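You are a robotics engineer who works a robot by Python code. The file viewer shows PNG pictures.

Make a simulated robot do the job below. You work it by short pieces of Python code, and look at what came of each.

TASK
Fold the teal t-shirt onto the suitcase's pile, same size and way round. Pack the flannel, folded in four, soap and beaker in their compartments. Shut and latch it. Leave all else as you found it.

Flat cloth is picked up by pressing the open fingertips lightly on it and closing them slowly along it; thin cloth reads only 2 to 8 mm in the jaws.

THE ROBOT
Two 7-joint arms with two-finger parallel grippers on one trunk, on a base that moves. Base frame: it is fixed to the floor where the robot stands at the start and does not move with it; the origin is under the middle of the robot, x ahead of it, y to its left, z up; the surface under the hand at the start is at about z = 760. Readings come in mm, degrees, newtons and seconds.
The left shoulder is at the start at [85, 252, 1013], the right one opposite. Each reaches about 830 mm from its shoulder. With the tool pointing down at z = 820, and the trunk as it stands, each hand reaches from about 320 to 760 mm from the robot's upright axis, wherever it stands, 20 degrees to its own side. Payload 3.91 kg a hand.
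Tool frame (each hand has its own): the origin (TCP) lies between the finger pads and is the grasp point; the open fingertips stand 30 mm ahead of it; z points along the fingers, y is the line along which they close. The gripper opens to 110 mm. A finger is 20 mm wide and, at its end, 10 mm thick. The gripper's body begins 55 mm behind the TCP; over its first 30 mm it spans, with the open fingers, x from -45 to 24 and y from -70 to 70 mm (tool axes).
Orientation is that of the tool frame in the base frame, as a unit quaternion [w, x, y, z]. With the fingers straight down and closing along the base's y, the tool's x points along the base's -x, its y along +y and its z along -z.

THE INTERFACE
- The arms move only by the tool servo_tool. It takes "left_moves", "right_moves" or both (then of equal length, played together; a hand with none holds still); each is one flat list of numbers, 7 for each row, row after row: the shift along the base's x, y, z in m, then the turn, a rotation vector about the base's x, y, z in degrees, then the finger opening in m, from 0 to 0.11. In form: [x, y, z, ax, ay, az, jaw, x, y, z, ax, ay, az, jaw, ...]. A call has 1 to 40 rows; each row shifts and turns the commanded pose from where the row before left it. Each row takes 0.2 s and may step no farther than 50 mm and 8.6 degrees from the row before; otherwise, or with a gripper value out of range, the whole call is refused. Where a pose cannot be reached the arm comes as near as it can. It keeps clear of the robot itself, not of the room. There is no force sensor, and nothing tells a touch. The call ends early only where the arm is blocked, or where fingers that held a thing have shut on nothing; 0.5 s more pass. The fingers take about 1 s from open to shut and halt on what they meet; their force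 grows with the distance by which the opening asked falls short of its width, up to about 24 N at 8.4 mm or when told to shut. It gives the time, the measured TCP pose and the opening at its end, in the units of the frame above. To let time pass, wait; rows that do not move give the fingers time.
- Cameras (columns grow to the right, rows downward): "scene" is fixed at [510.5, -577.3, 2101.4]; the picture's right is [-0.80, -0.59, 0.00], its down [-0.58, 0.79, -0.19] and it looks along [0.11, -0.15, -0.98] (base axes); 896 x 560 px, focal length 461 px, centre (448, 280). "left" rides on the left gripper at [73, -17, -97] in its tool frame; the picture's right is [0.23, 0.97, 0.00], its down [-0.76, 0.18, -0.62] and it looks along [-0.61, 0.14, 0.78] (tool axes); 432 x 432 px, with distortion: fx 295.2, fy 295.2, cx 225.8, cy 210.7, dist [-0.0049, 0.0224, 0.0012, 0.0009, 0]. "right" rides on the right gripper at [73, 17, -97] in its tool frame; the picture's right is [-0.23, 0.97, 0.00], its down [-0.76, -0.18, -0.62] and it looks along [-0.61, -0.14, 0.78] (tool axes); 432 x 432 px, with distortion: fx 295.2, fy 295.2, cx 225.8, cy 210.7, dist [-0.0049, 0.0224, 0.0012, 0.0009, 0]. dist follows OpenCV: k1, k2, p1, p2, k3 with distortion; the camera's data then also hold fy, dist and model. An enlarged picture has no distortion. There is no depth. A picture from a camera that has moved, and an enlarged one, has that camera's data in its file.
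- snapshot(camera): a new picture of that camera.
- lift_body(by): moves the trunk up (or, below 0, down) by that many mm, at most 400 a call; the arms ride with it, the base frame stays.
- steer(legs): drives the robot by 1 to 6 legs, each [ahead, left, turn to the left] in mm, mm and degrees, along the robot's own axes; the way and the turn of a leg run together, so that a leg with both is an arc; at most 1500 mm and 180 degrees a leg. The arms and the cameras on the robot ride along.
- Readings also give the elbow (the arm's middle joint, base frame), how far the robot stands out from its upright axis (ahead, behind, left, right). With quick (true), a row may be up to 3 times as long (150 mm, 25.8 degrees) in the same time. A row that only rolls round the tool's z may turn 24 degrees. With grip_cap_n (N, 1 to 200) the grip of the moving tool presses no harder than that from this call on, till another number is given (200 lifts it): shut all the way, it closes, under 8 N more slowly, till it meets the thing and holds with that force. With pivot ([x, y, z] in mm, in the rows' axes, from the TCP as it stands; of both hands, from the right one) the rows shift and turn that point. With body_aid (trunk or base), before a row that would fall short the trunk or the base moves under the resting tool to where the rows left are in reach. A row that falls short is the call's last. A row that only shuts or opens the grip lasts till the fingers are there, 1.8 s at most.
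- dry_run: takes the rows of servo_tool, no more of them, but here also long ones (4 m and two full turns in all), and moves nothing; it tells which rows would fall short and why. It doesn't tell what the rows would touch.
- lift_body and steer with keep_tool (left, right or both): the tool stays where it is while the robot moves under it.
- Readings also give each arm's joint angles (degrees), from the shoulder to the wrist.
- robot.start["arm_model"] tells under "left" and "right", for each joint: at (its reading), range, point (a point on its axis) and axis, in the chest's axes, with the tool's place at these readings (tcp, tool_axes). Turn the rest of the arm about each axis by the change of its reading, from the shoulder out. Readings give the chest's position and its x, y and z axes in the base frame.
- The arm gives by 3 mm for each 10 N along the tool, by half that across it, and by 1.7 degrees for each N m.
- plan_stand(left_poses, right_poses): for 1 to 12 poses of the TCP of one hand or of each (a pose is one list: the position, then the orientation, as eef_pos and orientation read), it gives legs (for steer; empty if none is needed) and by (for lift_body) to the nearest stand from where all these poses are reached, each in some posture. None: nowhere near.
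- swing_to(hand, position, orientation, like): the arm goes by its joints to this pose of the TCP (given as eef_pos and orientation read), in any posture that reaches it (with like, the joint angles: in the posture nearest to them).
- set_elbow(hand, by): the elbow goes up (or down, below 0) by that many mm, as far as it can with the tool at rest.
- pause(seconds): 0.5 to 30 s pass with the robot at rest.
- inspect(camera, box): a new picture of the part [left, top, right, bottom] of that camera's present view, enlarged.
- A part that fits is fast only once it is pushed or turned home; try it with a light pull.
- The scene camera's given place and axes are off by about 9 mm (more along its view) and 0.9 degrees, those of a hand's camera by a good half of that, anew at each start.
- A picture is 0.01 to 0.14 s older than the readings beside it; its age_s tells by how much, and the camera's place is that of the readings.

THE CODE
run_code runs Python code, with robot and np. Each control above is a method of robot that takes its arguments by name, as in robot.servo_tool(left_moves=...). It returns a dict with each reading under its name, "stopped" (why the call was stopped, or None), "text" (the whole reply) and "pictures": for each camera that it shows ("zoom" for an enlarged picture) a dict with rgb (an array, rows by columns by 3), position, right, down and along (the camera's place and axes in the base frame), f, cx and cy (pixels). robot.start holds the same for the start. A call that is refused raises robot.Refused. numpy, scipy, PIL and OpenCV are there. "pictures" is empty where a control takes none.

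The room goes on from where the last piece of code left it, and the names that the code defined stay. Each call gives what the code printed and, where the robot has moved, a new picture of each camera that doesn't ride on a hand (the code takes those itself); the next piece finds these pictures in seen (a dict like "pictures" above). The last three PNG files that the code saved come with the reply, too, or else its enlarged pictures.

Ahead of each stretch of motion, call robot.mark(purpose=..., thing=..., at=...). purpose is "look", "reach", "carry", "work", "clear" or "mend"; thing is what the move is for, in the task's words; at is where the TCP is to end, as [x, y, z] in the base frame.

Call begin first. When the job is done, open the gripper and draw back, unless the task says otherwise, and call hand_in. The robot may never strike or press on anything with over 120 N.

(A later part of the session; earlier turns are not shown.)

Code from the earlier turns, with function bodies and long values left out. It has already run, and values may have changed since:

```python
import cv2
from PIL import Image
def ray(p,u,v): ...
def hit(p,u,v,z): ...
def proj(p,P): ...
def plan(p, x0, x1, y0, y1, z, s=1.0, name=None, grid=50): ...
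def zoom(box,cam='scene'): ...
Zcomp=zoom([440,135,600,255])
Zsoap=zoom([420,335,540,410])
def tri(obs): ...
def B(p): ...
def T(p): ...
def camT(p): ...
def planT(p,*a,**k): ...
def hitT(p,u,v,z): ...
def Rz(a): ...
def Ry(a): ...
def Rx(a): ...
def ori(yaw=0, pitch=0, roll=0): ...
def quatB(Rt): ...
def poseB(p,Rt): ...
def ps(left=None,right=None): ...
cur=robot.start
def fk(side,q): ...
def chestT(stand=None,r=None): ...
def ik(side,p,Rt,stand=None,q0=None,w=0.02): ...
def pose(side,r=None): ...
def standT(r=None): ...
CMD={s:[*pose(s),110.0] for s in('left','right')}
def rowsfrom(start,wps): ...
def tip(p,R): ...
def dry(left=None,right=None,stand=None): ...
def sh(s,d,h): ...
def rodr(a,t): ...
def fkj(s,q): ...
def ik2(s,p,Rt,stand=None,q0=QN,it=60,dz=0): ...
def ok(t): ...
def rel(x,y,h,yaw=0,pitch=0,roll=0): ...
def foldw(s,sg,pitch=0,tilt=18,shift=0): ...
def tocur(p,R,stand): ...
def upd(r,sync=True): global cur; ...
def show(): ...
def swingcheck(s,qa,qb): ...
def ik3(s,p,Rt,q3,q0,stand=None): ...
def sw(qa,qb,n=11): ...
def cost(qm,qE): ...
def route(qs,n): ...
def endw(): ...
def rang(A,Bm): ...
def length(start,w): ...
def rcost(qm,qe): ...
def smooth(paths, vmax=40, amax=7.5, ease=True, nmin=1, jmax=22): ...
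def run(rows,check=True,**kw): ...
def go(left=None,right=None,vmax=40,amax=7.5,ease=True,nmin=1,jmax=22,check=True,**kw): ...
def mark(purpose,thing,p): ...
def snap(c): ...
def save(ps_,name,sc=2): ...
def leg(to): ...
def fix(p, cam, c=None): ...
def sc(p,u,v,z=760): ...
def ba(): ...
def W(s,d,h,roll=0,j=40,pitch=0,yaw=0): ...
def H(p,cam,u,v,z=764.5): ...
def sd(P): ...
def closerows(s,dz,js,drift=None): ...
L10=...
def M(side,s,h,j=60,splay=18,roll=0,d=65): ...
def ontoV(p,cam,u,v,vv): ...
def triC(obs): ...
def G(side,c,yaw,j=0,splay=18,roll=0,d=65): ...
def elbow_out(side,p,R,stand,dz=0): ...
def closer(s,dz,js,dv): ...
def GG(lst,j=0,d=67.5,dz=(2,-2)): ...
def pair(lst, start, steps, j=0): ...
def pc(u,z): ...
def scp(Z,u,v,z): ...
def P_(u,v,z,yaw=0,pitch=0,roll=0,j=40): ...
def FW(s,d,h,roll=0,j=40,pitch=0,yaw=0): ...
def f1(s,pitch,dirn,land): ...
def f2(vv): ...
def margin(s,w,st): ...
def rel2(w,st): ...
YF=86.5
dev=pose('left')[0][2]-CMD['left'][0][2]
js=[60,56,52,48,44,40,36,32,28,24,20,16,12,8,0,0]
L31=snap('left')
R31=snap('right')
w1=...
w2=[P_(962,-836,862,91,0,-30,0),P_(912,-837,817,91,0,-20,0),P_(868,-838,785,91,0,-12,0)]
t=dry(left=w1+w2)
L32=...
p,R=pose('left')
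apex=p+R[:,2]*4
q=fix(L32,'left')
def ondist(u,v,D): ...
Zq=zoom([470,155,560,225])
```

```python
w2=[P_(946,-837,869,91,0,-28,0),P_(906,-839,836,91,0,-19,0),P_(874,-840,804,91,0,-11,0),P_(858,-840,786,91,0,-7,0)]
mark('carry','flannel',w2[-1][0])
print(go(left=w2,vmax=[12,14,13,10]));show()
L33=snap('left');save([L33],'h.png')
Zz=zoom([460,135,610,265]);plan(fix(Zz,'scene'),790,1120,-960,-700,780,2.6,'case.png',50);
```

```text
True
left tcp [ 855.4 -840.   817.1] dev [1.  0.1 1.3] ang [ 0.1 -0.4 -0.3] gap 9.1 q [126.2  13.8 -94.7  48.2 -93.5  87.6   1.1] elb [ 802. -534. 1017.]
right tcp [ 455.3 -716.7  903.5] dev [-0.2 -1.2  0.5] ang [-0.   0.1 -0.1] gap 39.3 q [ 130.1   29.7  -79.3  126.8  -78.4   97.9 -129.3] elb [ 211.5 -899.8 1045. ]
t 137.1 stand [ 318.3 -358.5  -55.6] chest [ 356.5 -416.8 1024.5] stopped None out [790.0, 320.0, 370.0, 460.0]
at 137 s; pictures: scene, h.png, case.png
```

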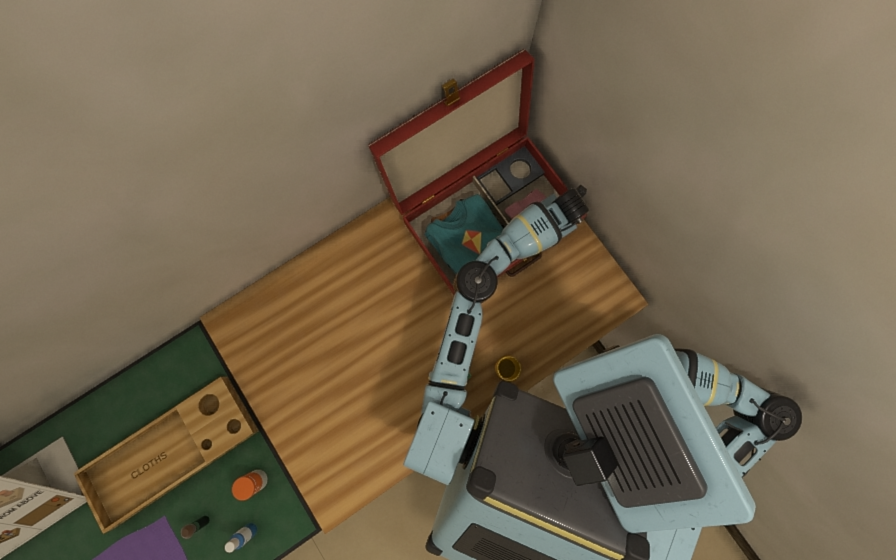

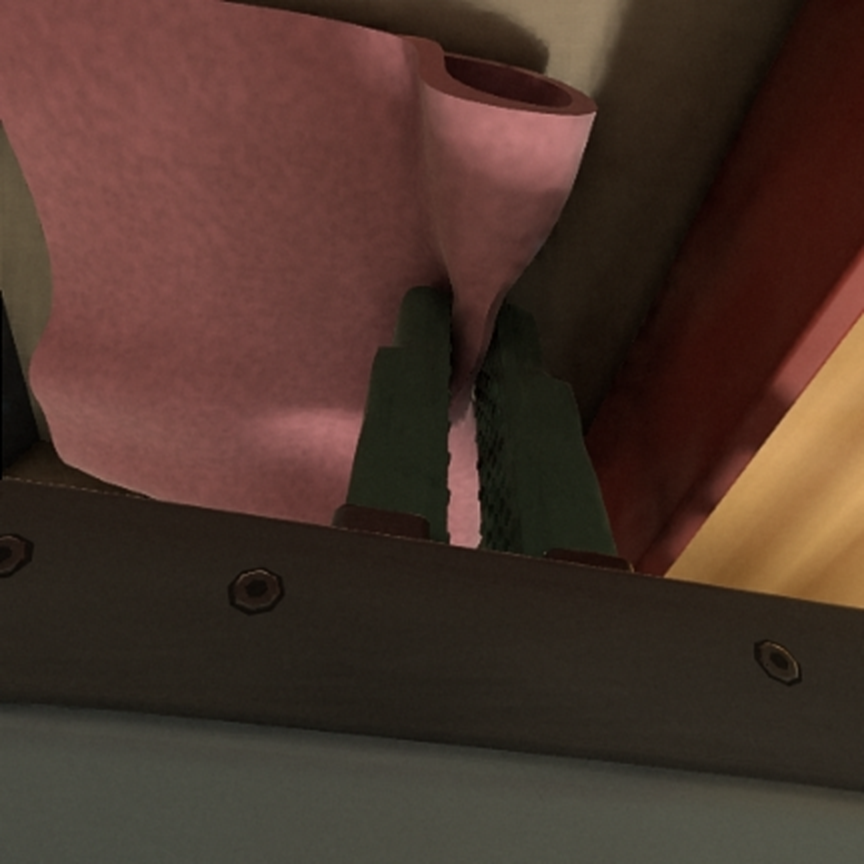

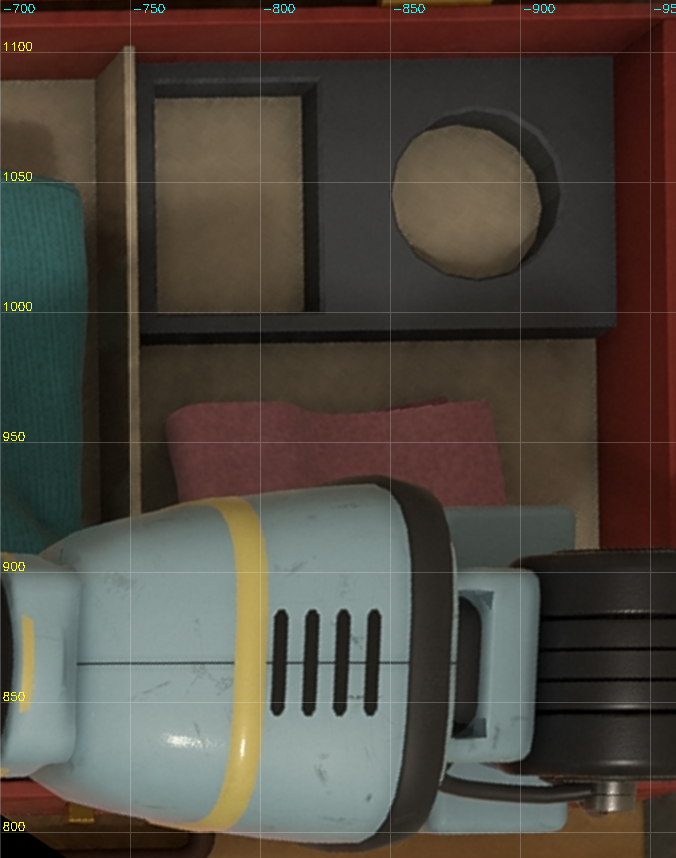

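```python
for n,a,b in(('NR',(383,303),(129,183)),('NL',(272,410),(283,207)),('FL',(120,241),(262,365)),('FR',(232,137),(153,343))):
    print(n,triC([(Zsoap,'scene',*a),(L10,'left',b[0]/2,b[1]/2)]))
plan(fix(Zsoap,'scene'),530,720,-560,-320,795,4,'soap.png',25)
print([H(Zsoap,'scene',u,v,843) for u,v in((573,250),(755,250),(664,159),(664,342))])
print([H(Zsoap,'scene',u,v,766) for u,v in((584,250),(711,250),(560,250))])
Q=[255,-205,-56];PS=[345,-378,-62]
sp=[P_(657,-377,z,7) for z in(880,783,870)]
bp=[P_(580,-507,z,-35,20) for z in(900,820,900)]
print(dry(left=sp,stand=Q));print(dry(left=bp,stand=Q))
pl=[P_(900,-600,880,4),P_(1041,-788,850,1),P_(1041,-788,792,1),P_(900,-700,930,-35,20),P_(1041,-880,880,-35,20),P_(1041,-880,826,-35,20)]
print(dry(left=pl,stand=PS),[round(elbow_out('left',p,R,PS)[1]) for p,R,j in pl])
```

```text
NR (array([ 617. , -414.7,  796.3]), [0.8, 0.8])
NL (array([ 609.2, -355.3,  778.4]), [3.9, 3.9])
FL (array([ 689.5, -346. ,  799.3]), [0.4, 0.4])
FR (array([ 697.6, -402.3,  799.7]), [1.7, 1.7])
[array([ 597.8, -479.3,  843. ]), array([ 562.1, -533.5,  843. ]), array([ 606.2, -524.6,  843. ]), array([ 553.7, -488.1,  843. ])]
[array([ 590.6, -489.6,  766. ]), array([ 564.2, -529.7,  766. ]), array([ 595.6, -482. ,  766. ])]
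every row is in reach
every row is in reach
every row is in reach [403, 628, 626, 414, 628, 624]
at 137 s; pictures: scene, soap.png
```

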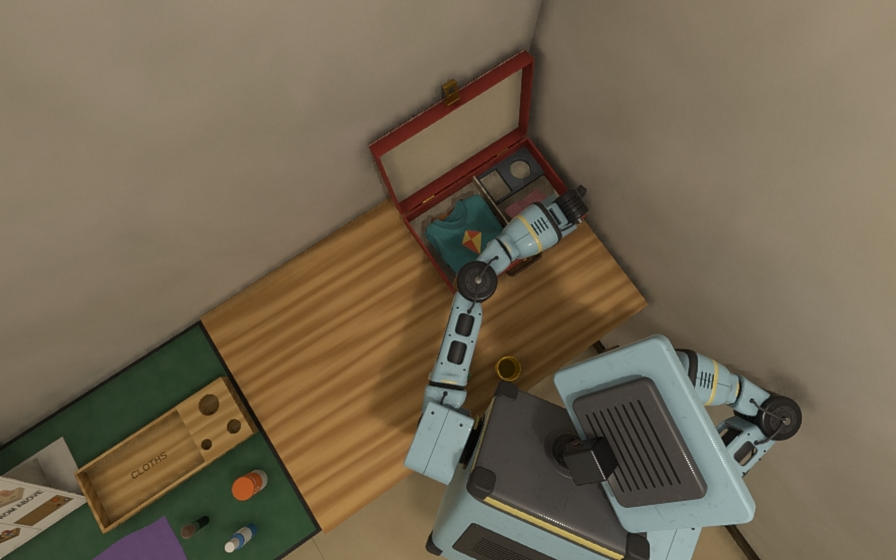

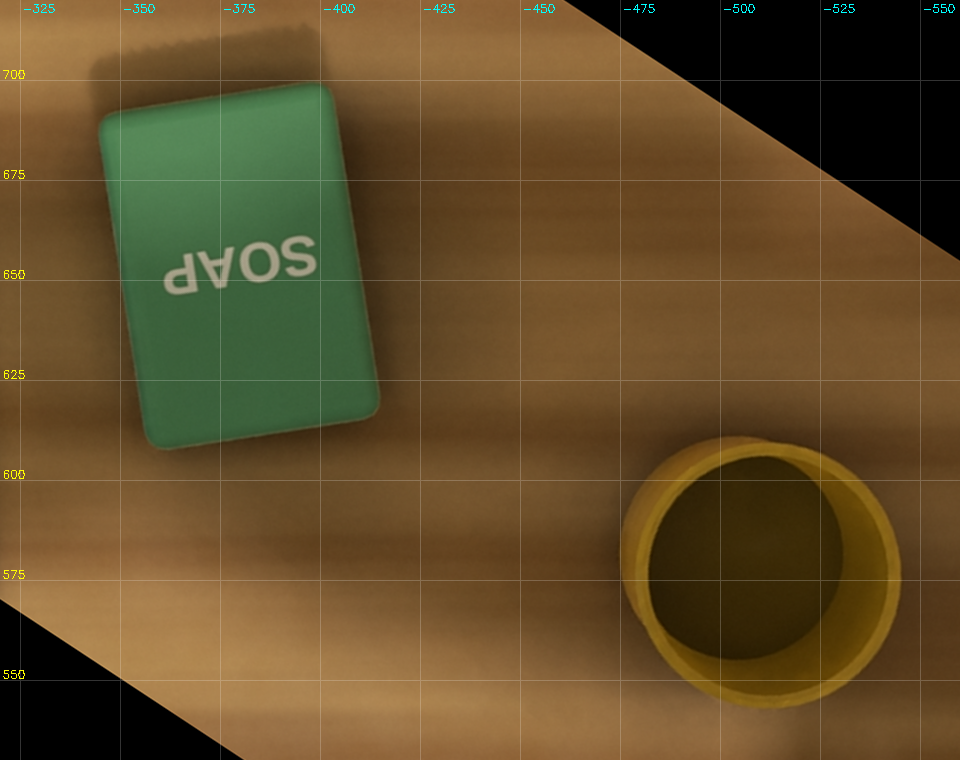

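```python
Q=[250,-200,-56];PS=[352,-380,-63]
SO=np.array([653.5,-379.7]);SY=8.8
pre=rel2(P_(SO[0],SO[1],880,SY,6,0,80),Q);print(pre[0])
rows=[P_(858,-840,789,91,0,-7,14),P_(859,-840,793,91,0,-5,26),P_(860,-840,812,91,0,-3,27)]
CM=list(CMD['left']);CMD['left']=list(rows[-1])
rows+=smooth({'left':[P_(860,-835,865,88,0,0,30),P_(810,-720,895,55,3,0,55),pre]},vmax=[25,42,42])['left'];CMD['left']=CM
print(dry(left=[P_(SO[0],SO[1],z,SY,6,0,80) for z in(880,783,880)],stand=Q))
mark('clear','flannel',rows[-1][0])
if run({'left':rows}):
    show()
    Zz=zoom([460,135,610,265]);plan(fix(Zz,'scene'),790,1120,-960,-700,782,2.6,'case.png',50)
    mark('reach','soap',P_(SO[0],SO[1],880,SY,6)[0])
    r=robot.steer(legs=[leg(Q)]);upd(r);show()
    L34=snap('left');save([L34],'h.png')
```

```text
[ 720.  -535.9  909.8]
every row is in reach
left tcp [ 719.8 -535.8  910.6] dev [-0.2  0.1  0.8] ang [-0.2 -0.2  0.1] gap 81.1 q [135.   56.3 -82.  136.8 -77.8 102.  -33.7] elb [ 905.4 -312.3 1054.1]
right tcp [ 455.3 -716.9  903.3] dev [-0.2 -1.4  0.3] ang [-0.   0.1 -0.1] gap 39.3 q [ 130.    29.7  -79.4  126.8  -78.5   97.8 -129.3] elb [ 211.5 -900.  1046. ]
t 141.1 stand [ 318.2 -358.6  -55.6] chest [ 356.5 -416.7 1025.2] stopped None out [450.0, 320.0, 580.0, 460.0]
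left tcp [ 649.7 -378.4  910.3] dev [0. 0. 0.] ang [0. 0. 0.] gap 81.1 q [135.   56.4 -82.1 136.8 -77.9 101.9 -33.7] elb [ 836.  -156.6 1054. ]
right tcp [ 383.4 -556.2  903.5] dev [0. 0. 0.] ang [0. 0. 0.] gap 39.3 q [ 130.    29.6  -79.3  126.8  -78.4   97.8 -129.3] elb [ 138.8 -737.9 1046. ]
t 142.9 stand [ 250.6 -197.   -56.5] chest [ 286.9 -255.9 1025. ] stopped None out [450.0, 320.0, 580.0, 460.0]
at 143 s; pictures: scene, case.png, h.png
```

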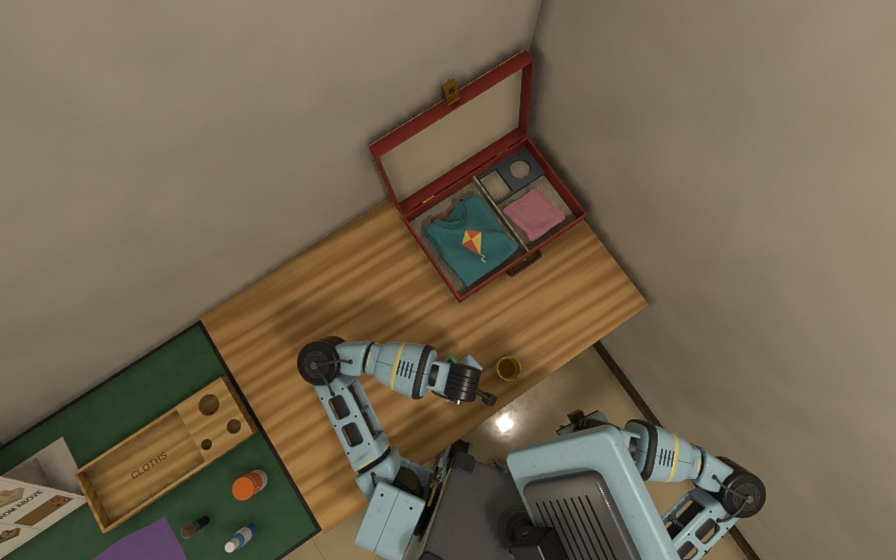

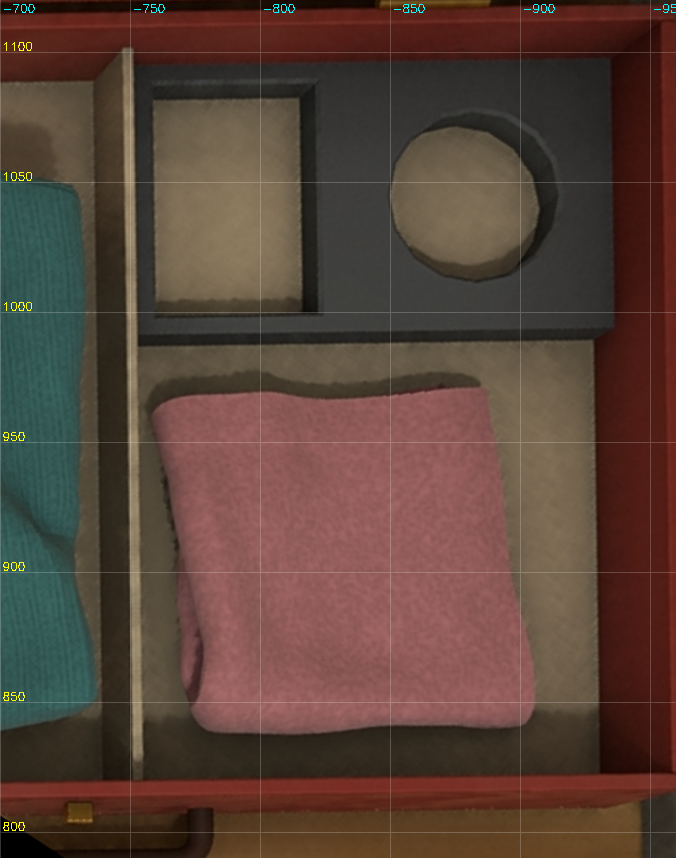

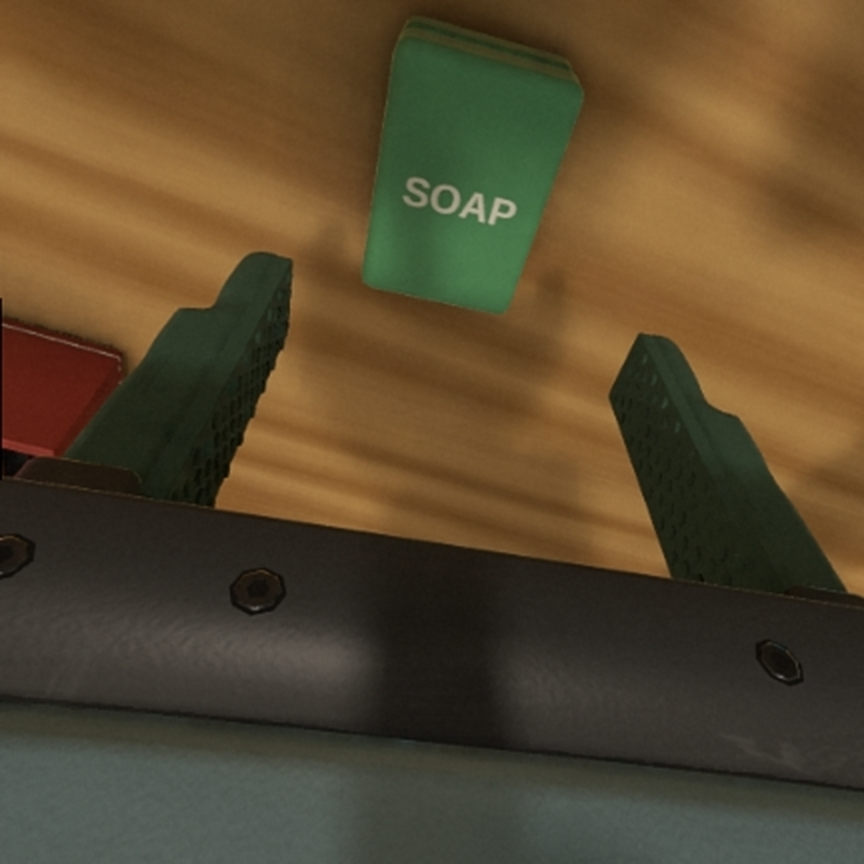

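```python
def rect(im,mask,x1,y1,s):
    cnt=max(cv2.findContours(mask.astype(np.uint8),cv2.RETR_EXTERNAL,cv2.CHAIN_APPROX_NONE)[0],key=cv2.contourArea)[:,0,:].astype(np.float32)
    P=np.stack([x1-cnt[:,1]/s,y1-cnt[:,0]/s],1).astype(np.float32);return cv2.minAreaRect(P)
cs=np.array([H(L34,'left',u/2,v/2,799) for u,v in((398,35),(587,87),(507,317),(360,286))]);print(cs)
c=cs.mean(0);dv=(cs[2]+cs[3]-cs[0]-cs[1])/2;print(c,np.degrees(np.arctan2(dv[1],dv[0])),np.linalg.norm(dv),np.linalg.norm(cs[1]+cs[2]-cs[0]-cs[3])/2)
plan(fix(L34,'left'),590,720,-450,-310,799,5,'soap.png',25)
```

```text
[[ 618.3 -415.   799. ]
 [ 609.5 -357.8  799. ]
 [ 693.9 -344.1  799. ]
 [ 703.1 -402.8  799. ]]
[ 656.2 -379.9  799. ] 8.670434342136044 85.5795996625344 58.628618280292066
at 143 s; pictures: soap.png
```

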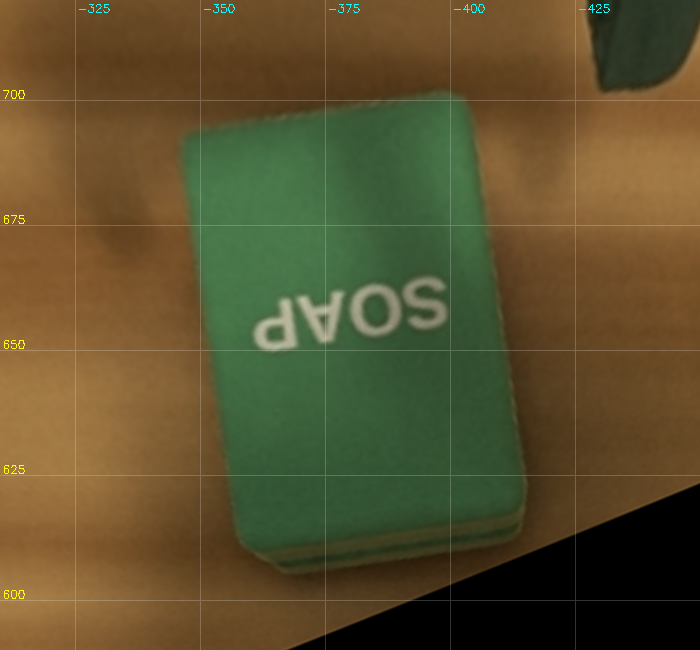

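```python
SO=np.array([655.3,-379.9]);SY=8.7
mark('reach','soap',P_(*SO,786,SY,6)[0])
print(go(left=[P_(*SO,815,SY,6,0,76),P_(*SO,786,SY,6,0,74)],vmax=[30,14]))
print(run({'left':[P_(*SO,786,SY,6,0,0)]}));show()
L35=snap('left');PG=pose('left')
if 52<cur['left_finger_gap']<63:
    mark('carry','soap',P_(*SO,885,SY,6)[0])
    print(go(left=[P_(*SO,810,SY,6,0,0),P_(SO[0]+18,SO[1]-15,885,SY+2,6,0,0)],vmax=[15,30]));show()
    L36=snap('left');save([L35,L36],'h.png')
```

```text
True
True
left tcp [ 651.8 -379.9  816. ] dev [-0.4  0.5  0.2] ang [-0.1 -0.   0.1] gap 58.8 q [124.1  57.4 -90.5 138.8 -94.8  94.5 -33.6] elb [ 839.  -153.2 1008.2]
right tcp [ 383.3 -556.1  903.3] dev [-0.   0.1 -0.2] ang [0. 0. 0.] gap 39.3 q [ 130.3   29.6  -79.2  126.8  -78.2   97.9 -129.2] elb [ 139.  -738.1 1045. ]
t 145.6 stand [ 250.4 -196.6  -56.5] chest [ 287.  -256.3 1023.5] stopped None out [450.0, 320.0, 580.0, 460.0]
True
left tcp [ 669.8 -395.7  914.3] dev [-0.4 -0.2 -0.5] ang [-0.2 -0.  -0. ] gap 58.8 q [134.3  56.1 -82.1 131.6 -79.3 102.8 -36.8] elb [ 836.4 -157.4 1053.2]
right tcp [ 383.5 -556.3  903.1] dev [ 0.1 -0.1 -0.4] ang [0. 0. 0.] gap 39.3 q [ 129.9   29.6  -79.5  126.8  -78.6   97.8 -129.3] elb [ 138.7 -738.  1046.1]
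t 147.3 stand [ 250.4 -196.6  -56.5] chest [ 286.9 -255.9 1025.7] stopped None out [460.0, 320.0, 580.0, 460.0]
at 147 s; pictures: scene, h.png
```

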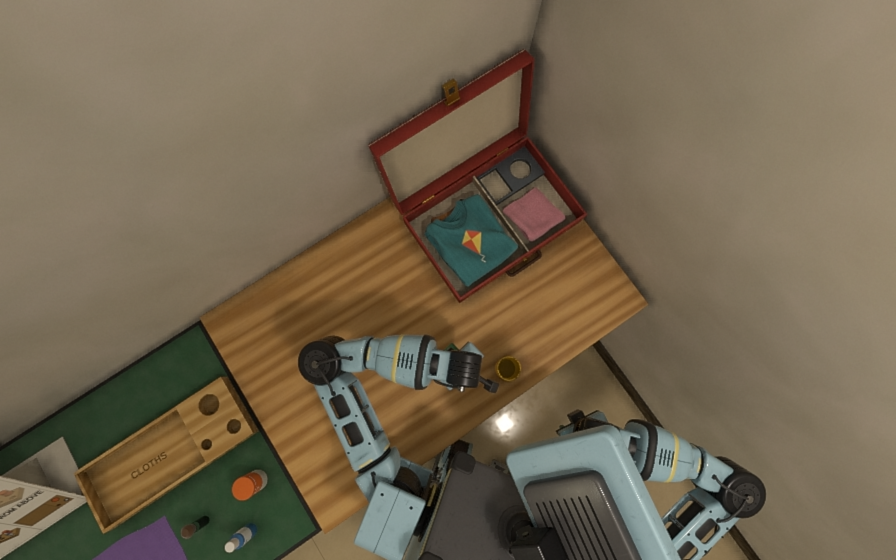

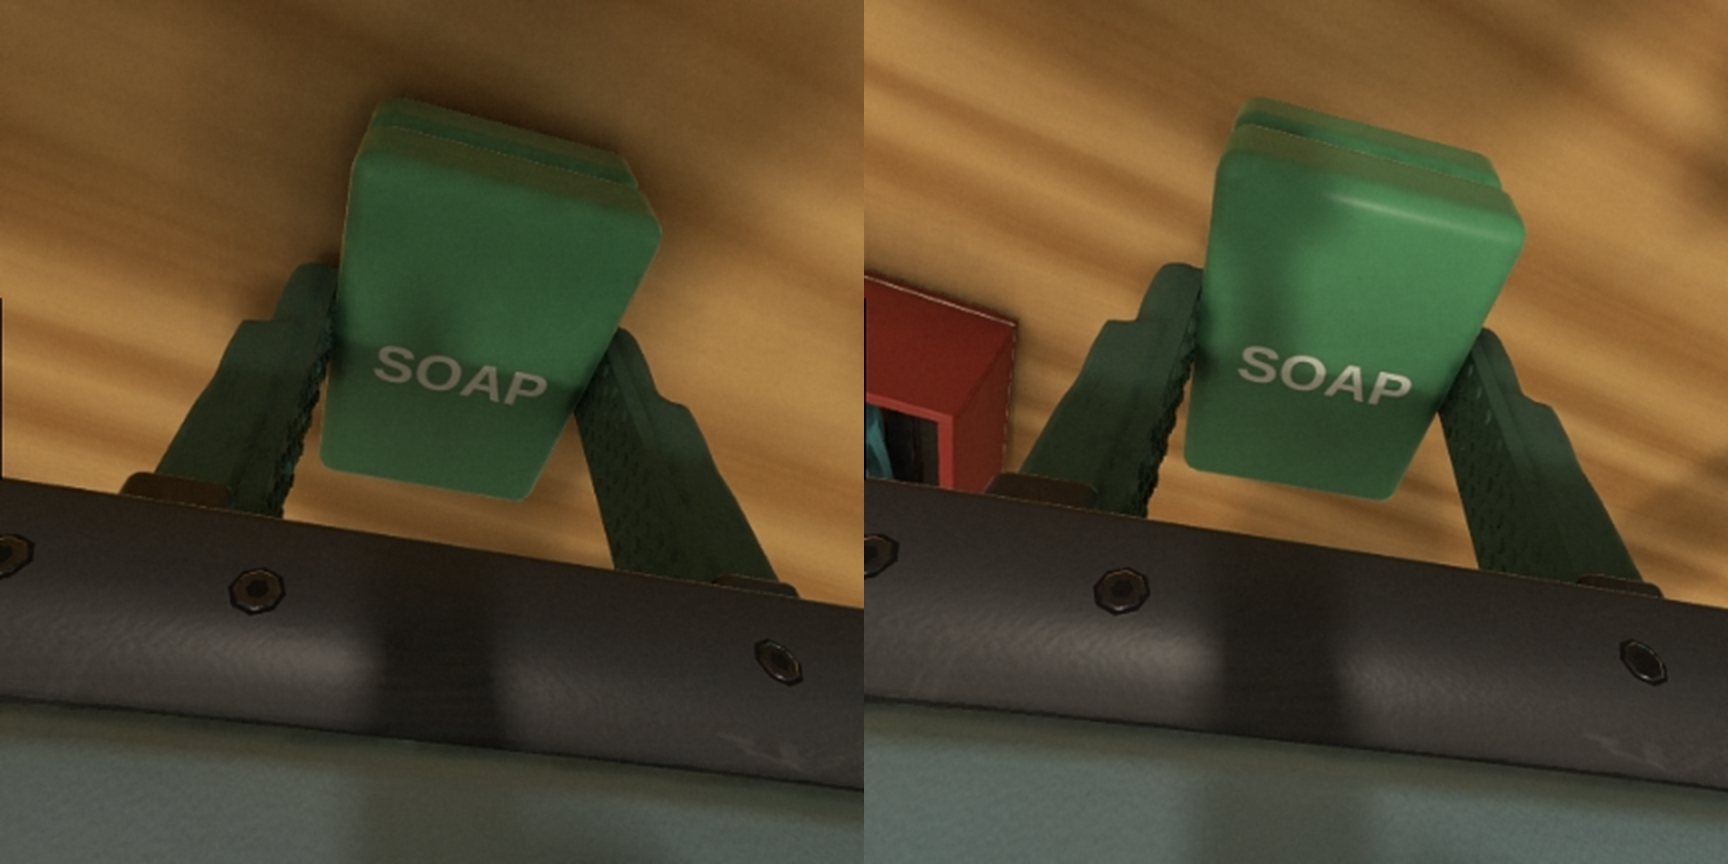

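```python
mark('carry','soap',P_(1041.5,-788,870,1,6)[0])
r=robot.steer(legs=[leg(PS)]);upd(r);show()
w=[P_(900,-715,893,2,6,0,0),P_(1030,-785,885,1,6,0,0),P_(1041.5,-788,868,1,6,0,0)]
print(go(left=w,vmax=[38,35,15]));show()
L37=snap('left');save([L37],'h.png')
plan(fix(L37,'left'),940,1120,-940,-720,790,4,'case.png',25);
```

```text
left tcp [ 735.3 -582.8  914.9] dev [0. 0. 0.] ang [0. 0. 0.] gap 58.8 q [134.3  56.2 -82.  131.5 -79.2 103.  -36.9] elb [ 922.4 -361.2 1053. ]
right tcp [ 434.3 -716.3  903.4] dev [0. 0. 0.] ang [0. 0. 0.] gap 39.3 q [ 129.9   29.6  -79.4  126.8  -78.6   97.8 -129.3] elb [ 173.4 -874.4 1046.1]
t 153.3 stand [ 335.6 -345.8  -61.8] chest [ 366.4 -408.2 1025.9] stopped stopped in leg 1: the robot was blocked (the scanner: something stands in the base's way); the commanded pose is now the measured one out [460.0, 320.0, 580.0, 460.0]
DRY: left hand would fall short: row 12 (row 12: the arm is stretched; short by 6.0 mm and 0.0 degrees; the last pose is in reach with the trunk moved by -100.0 mm; with body_aid the robot looks for a place from which the rows are in reach)
False
left tcp [ 735.3 -582.8  914.9] dev [0. 0. 0.] ang [0. 0. 0.] gap 58.8 q [134.3  56.2 -82.  131.5 -79.2 103.  -36.9] elb [ 922.4 -361.2 1053. ]
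right tcp [ 434.3 -716.3  903.4] dev [0. 0. 0.] ang [0. 0. 0.] gap 39.3 q [ 129.9   29.6  -79.4  126.8  -78.6   97.8 -129.3] elb [ 173.4 -874.4 1046.1]
t 153.3 stand [ 335.6 -345.8  -61.8] chest [ 366.4 -408.2 1025.9] stopped stopped in leg 1: the robot was blocked (the scanner: something stands in the base's way); the commanded pose is now the measured one out [460.0, 320.0, 580.0, 460.0]
at 153 s; pictures: scene, h.png, case.png
```

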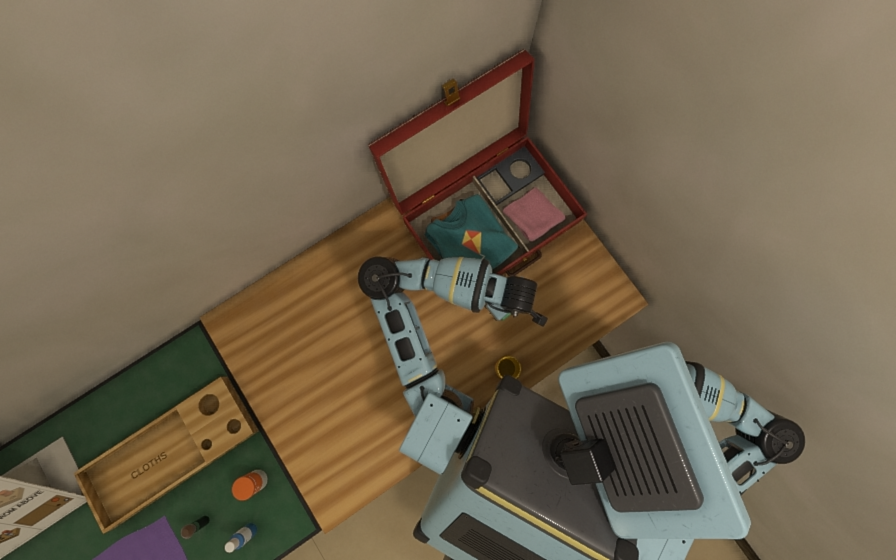

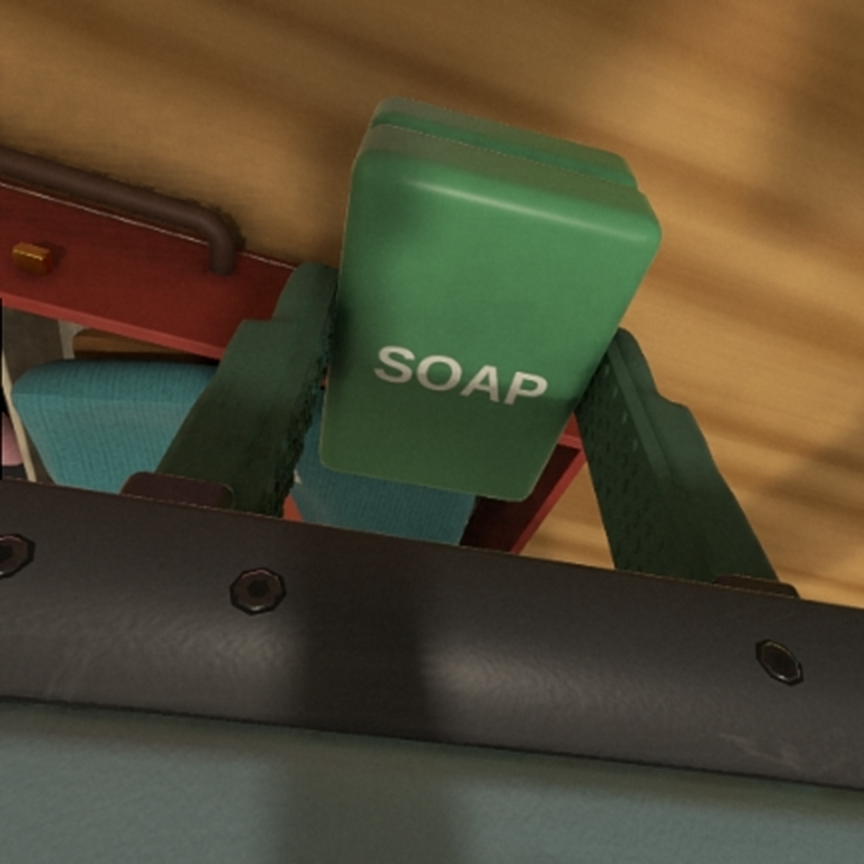

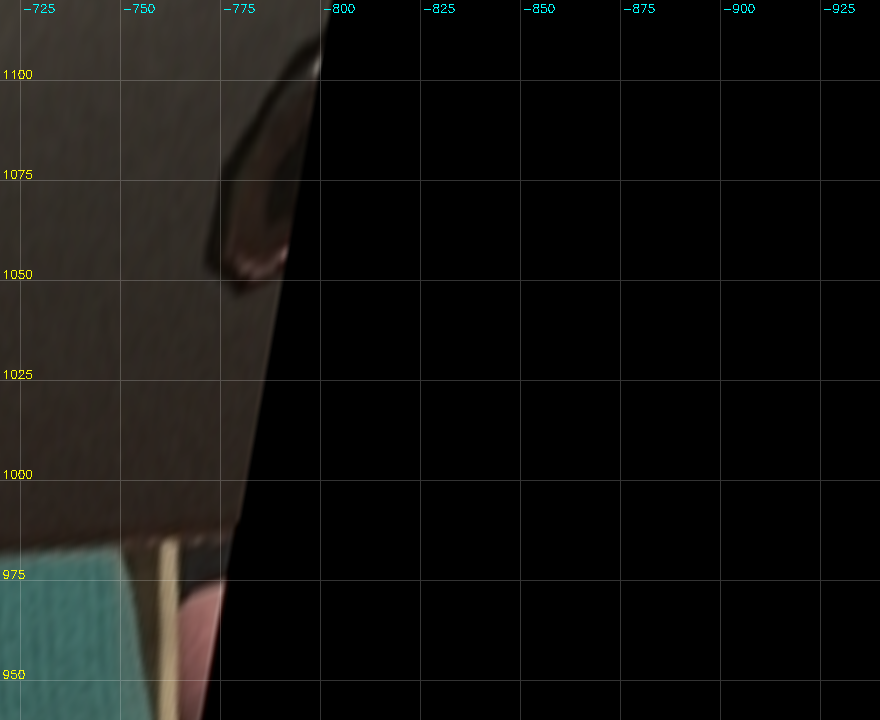

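```python
PS=[327,-384,-61]
w=[P_(900,-715,893,2,6,0,0),P_(1028,-785,882,1,6,0,0),P_(1041.5,-788,864,1,6,0,0)]
pl=[P_(1041.5,-788,792,1,6),P_(900,-700,930,-35,25),P_(1041,-880,880,-35,25),P_(1041,-880,826,-35,25)]
t=dry(left=w+pl,stand=PS);print(t,[round(elbow_out('left',p,R,PS)[1]) for p,R,j in w+pl])
if ok(t):
    mark('carry','soap',w[-1][0])
    r=robot.steer(legs=[leg(PS)]);upd(r);show()
    print(go(left=w,vmax=[38,35,15]));show()
    L37=snap('left');save([L37],'h.png')
    plan(fix(L37,'left'),940,1120,-940,-720,790,4,'case.png',25);
```

```text
every row is in reach [487, 619, 628, 624, 406, 622, 618]
left tcp [ 730.  -615.4  914.8] dev [0. 0. 0.] ang [0. 0. 0.] gap 58.8 q [134.3  56.2 -82.  131.5 -79.2 103.  -36.9] elb [ 913.7 -390.9 1052.8]
right tcp [ 431.4 -753.6  903. ] dev [0. 0. 0.] ang [0. 0. 0.] gap 39.3 q [ 129.9   29.6  -79.4  126.8  -78.6   97.8 -129.3] elb [ 173.3 -914.8 1046. ]
t 154.5 stand [ 323.4 -386.6  -61. ] chest [ 358.8 -446.6 1025.7] stopped None out [460.0, 320.0, 580.0, 460.0]
True
left tcp [1039.4 -787.9  894. ] dev [1.  0.1 0.2] ang [ 0.1 -0.   0.1] gap 58.8 q [ 130.2   31.3  -86.1   35.   -98.4   95.  -115. ] elb [ 860.8 -526.2 1043.9]
right tcp [ 431.5 -753.4  903.2] dev [0.1 0.3 0.2] ang [-0.1 -0.   0. ] gap 39.3 q [ 129.8   29.6  -79.5  126.8  -78.7   97.7 -129.3] elb [ 172.5 -915.1 1047. ]
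t 157.2 stand [ 323.4 -386.8  -61. ] chest [ 358.8 -446.2 1026.3] stopped None out [760.0, 320.0, 480.0, 460.0]
at 157 s; pictures: scene, h.png, case.png
```

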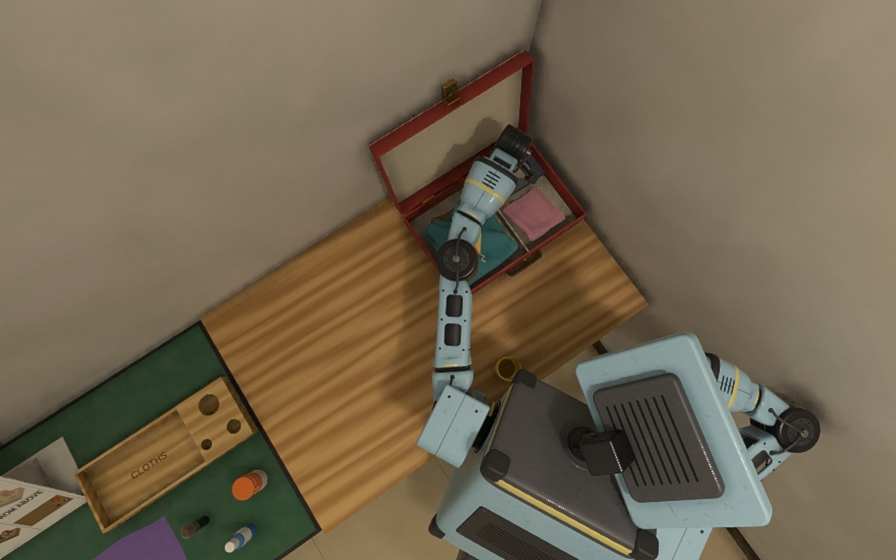

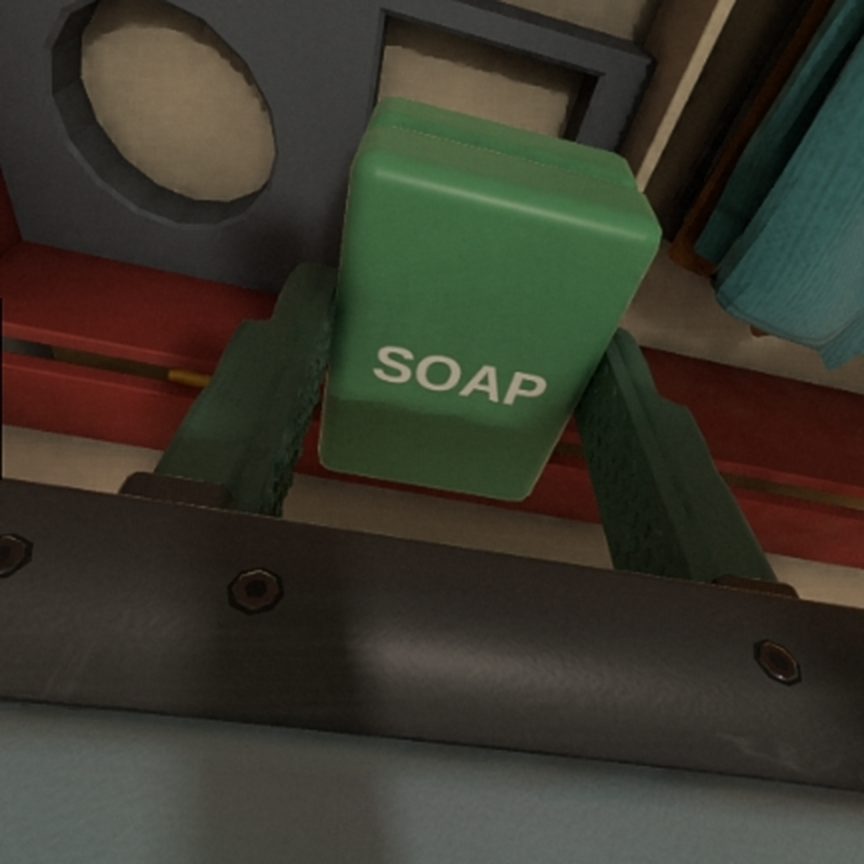

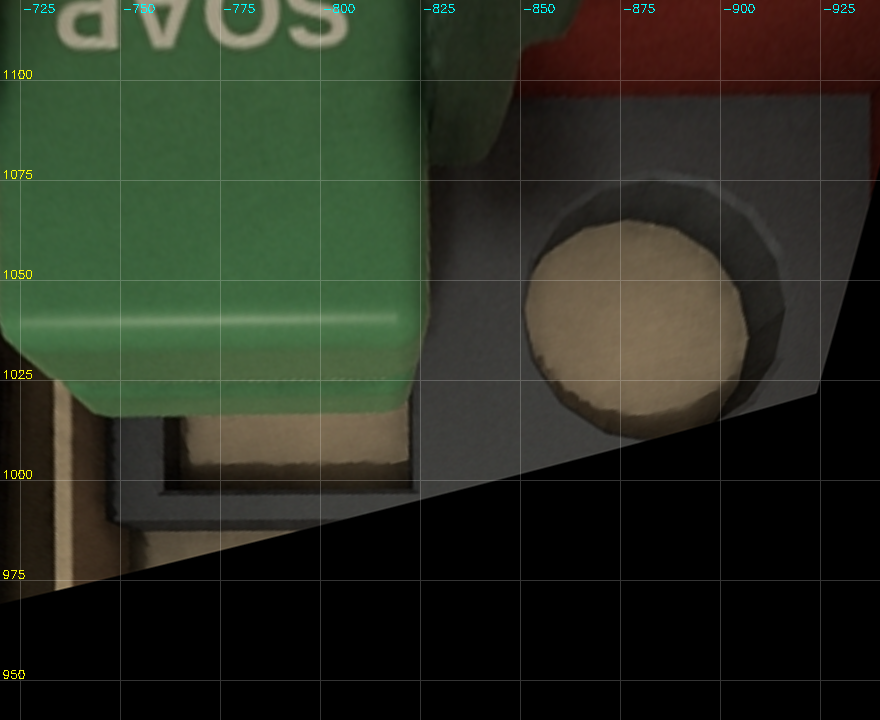

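```python
a=plan(fix(L37,'left'),975,1100,-840,-740,876,5,None,25);b=plan(fix(L37,'left'),975,1100,-840,-740,790,5,None,25)
Image.fromarray(np.hstack([a,b])).save('case.png')
print('slot NR',triC([(Zcomp,'scene',415,259),(L37,'left',191.5,4.5)]),'NL',triC([(Zcomp,'scene',335,314),(L37,'left',302,36.5)]))
```

```text
slot NR (array([1000.5, -824.7,  775. ]), [0.5, 0.5]) NL (array([ 997.2, -757.9,  783. ]), [0.5, 0.5])
at 157 s; pictures: case.png
```

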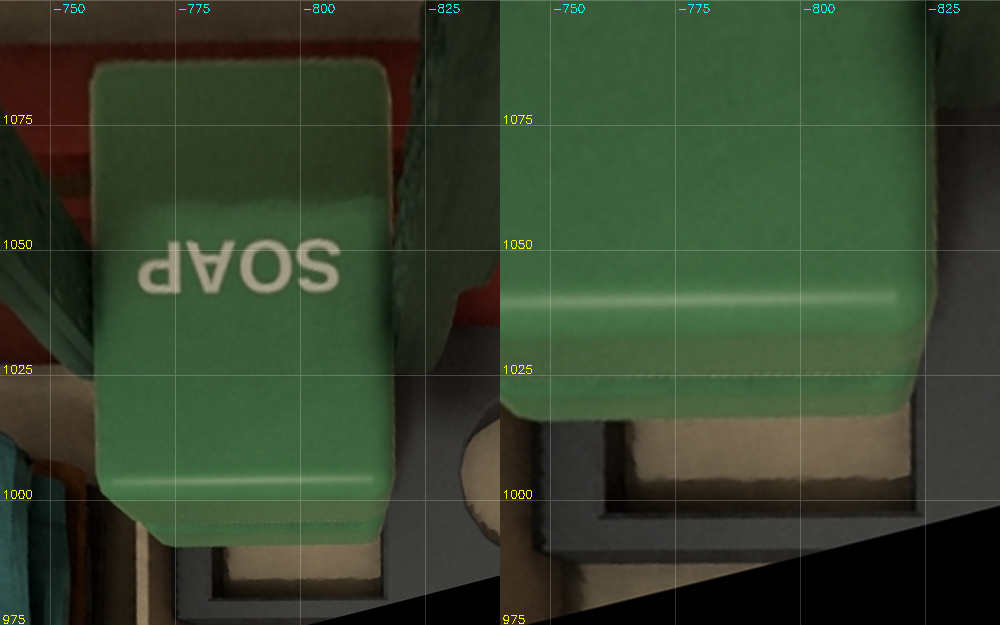

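```python
SX=(1041.2,-791.9)
mark('carry','soap',P_(*SX,793,1,6)[0])
print(go(left=[P_(*SX,830,1,6,0,0),P_(*SX,816,1,6,0,0),P_(*SX,805,1,6,0,0)],vmax=[18,10,5]));show()
L38=snap('left')
dev=pose('left')[0]-CMD['left'][0]
if abs(dev[2])<1.5:
    print(go(left=[P_(*SX,792.5,1,6,0,0)],vmax=5));show()
L39=snap('left');save([L38,L39],'h.png')
```

```text
True
left tcp [1038.3 -791.8  834.3] dev [ 0.3  0.1 -0.5] ang [ 0.1 -0.   0.1] gap 58.8 q [ 124.6   31.6  -86.2   36.   -98.6   89.5 -113.7] elb [ 862.3 -526.9 1015.1]
right tcp [ 431.5 -753.4  903.2] dev [0.1 0.3 0.2] ang [-0.1 -0.   0. ] gap 39.3 q [ 129.8   29.6  -79.5  126.8  -78.7   97.7 -129.3] elb [ 172.5 -915.1 1046. ]
t 158.9 stand [ 323.4 -386.8  -61. ] chest [ 358.8 -446.2 1026.3] stopped None out [760.0, 320.0, 480.0, 460.0]
True
left tcp [1038.3 -791.7  826. ] dev [0.2 0.2 3.7] ang [-0.2  0.2  0.2] gap 58.8 q [ 123.7   31.6  -86.1   35.9  -98.5   88.5 -113.8] elb [ 862.9 -525.7 1011. ]
right tcp [ 430.8 -753.3  903.4] dev [-0.5  0.3  0.4] ang [-0.1 -0.1  0. ] gap 39.3 q [ 129.8   29.6  -79.5  126.8  -78.7   97.7 -129.3] elb [ 172.5 -915.1 1046. ]
t 160.1 stand [ 323.4 -386.8  -61. ] chest [ 358.4 -445.7 1026.5] stopped None out [760.0, 320.0, 480.0, 460.0]
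at 160 s; pictures: scene, h.png
```

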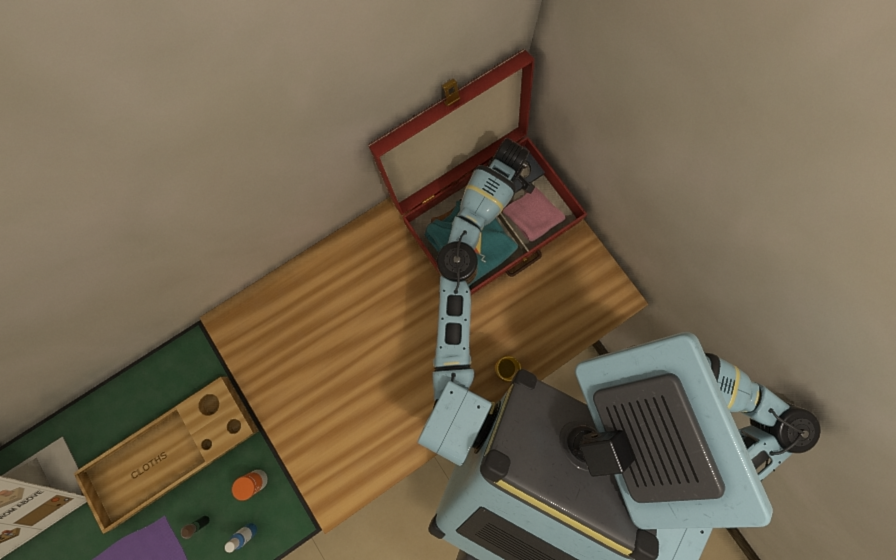

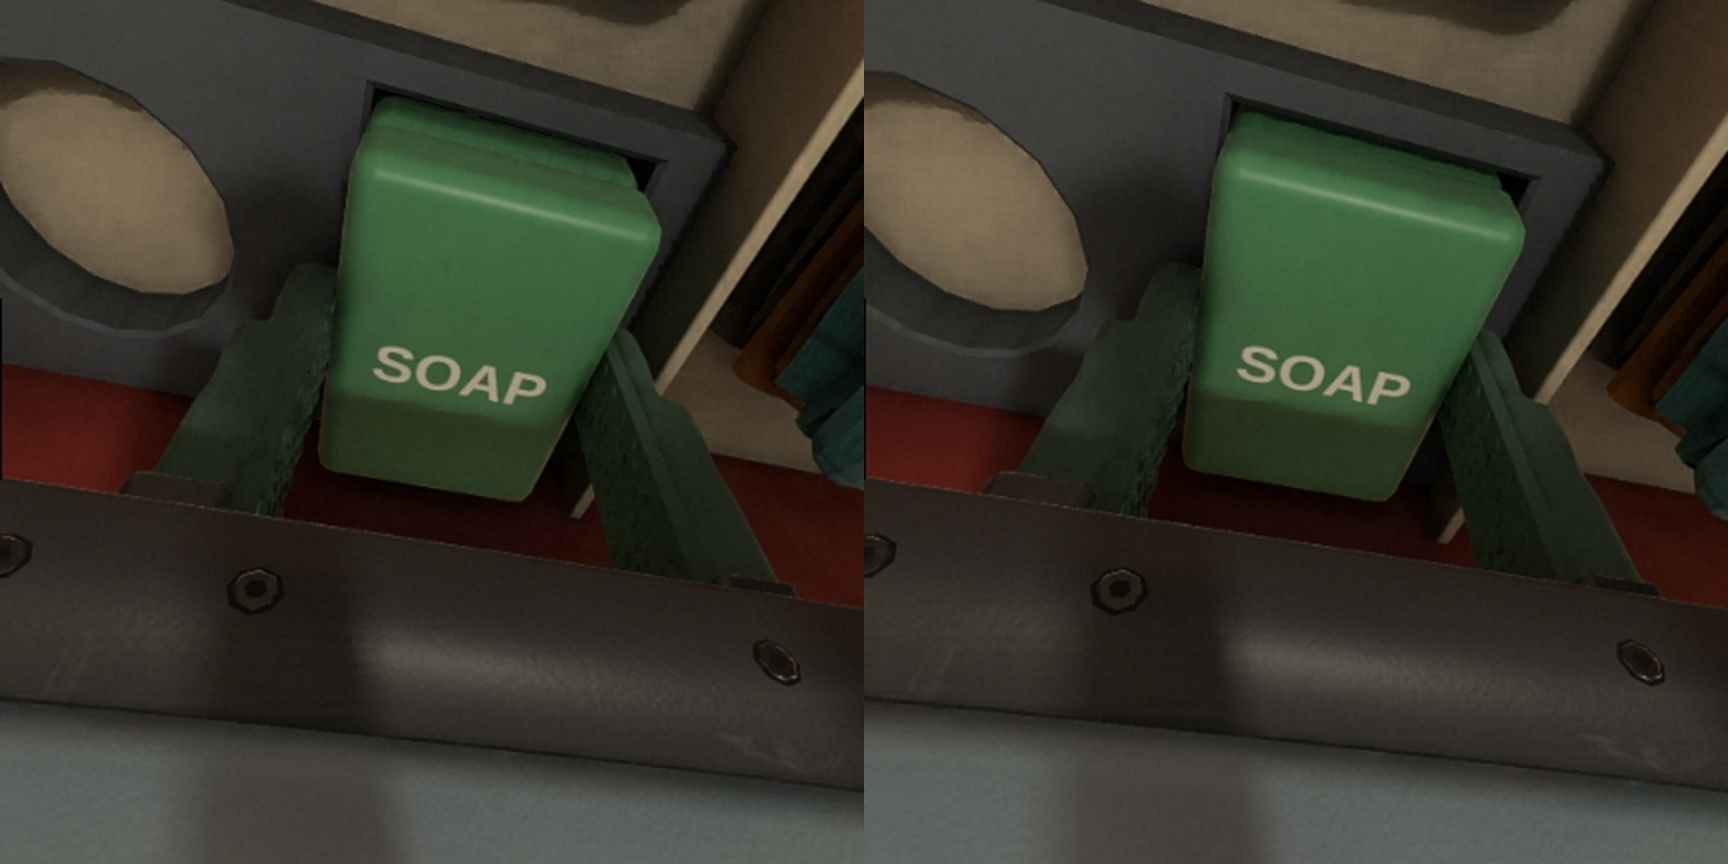

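```python
BY,BP=-45,25
def BK(c,z,j): 
    return P_(c[0]+8*np.cos(np.radians(BY)),c[1]+8*np.sin(np.radians(BY)),z,BY,BP,0,j)
BC=np.array([580.3,-506.3]);HC=np.array([1042.5,-883.8])
Q=[240,-210,-58]
print(dry(left=[BK(BC,z,90) for z in(885,821,915)],stand=Q))
print(dry(left=[BK((850,-700),925,0),BK(HC,900,0),BK(HC,831,0)]),[round(elbow_out('left',*BK(HC,z,0)[:2],None)[1]) for z in(900,831)],ik2('left',*BK(HC,831,0)[:2],q0=cur['left_joint angles'])[0])
pre=rel2(BK(BC,890,90),Q);print(pre[0])
rows=[P_(*SX,796,1,6,0,65),P_(*SX,799,1,6,0,65),P_(*SX,812,1,6,0,65),P_(*SX,832,1,6,0,66)]
CM=list(CMD['left']);CMD['left']=list(rows[-1])
rows+=smooth({'left':[P_(1020,-782,872,-2,8,0,72),P_(850,-725,895,-25,17,0,82),pre]},vmax=[28,42,42])['left'];CMD['left']=CM
mark('clear','soap',rows[-1][0])
print(run({'left':rows}));show()
Zz=zoom([460,135,610,265]);plan(fix(Zz,'scene'),790,1120,-960,-700,800,2.6,'case.png',50)
```

```text
every row is in reach
every row is in reach [633, 628] [ 126.4   27.1  -90.3   35.7 -100.3   68.6 -153.6]
[ 644.6 -697.   917.2]
True
left tcp [ 645.1 -696.7  916.7] dev [ 0.5  0.4 -0.5] ang [ 0.  0. -0.] gap 89.7 q [135.3  34.7 -84.5 133.5 -99.5 101.4 -70.6] elb [ 869.5 -505.9 1069.1]
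right tcp [ 431.2 -753.5  903.3] dev [-0.2  0.2  0.3] ang [-0.1 -0.   0. ] gap 39.3 q [ 129.9   29.6  -79.4  126.8  -78.6   97.8 -129.3] elb [ 173.5 -914.8 1045.7]
t 163.8 stand [ 323.4 -386.8  -61. ] chest [ 358.9 -446.4 1026. ] stopped None out [460.0, 320.0, 480.0, 460.0]
at 164 s; pictures: scene, case.png
```

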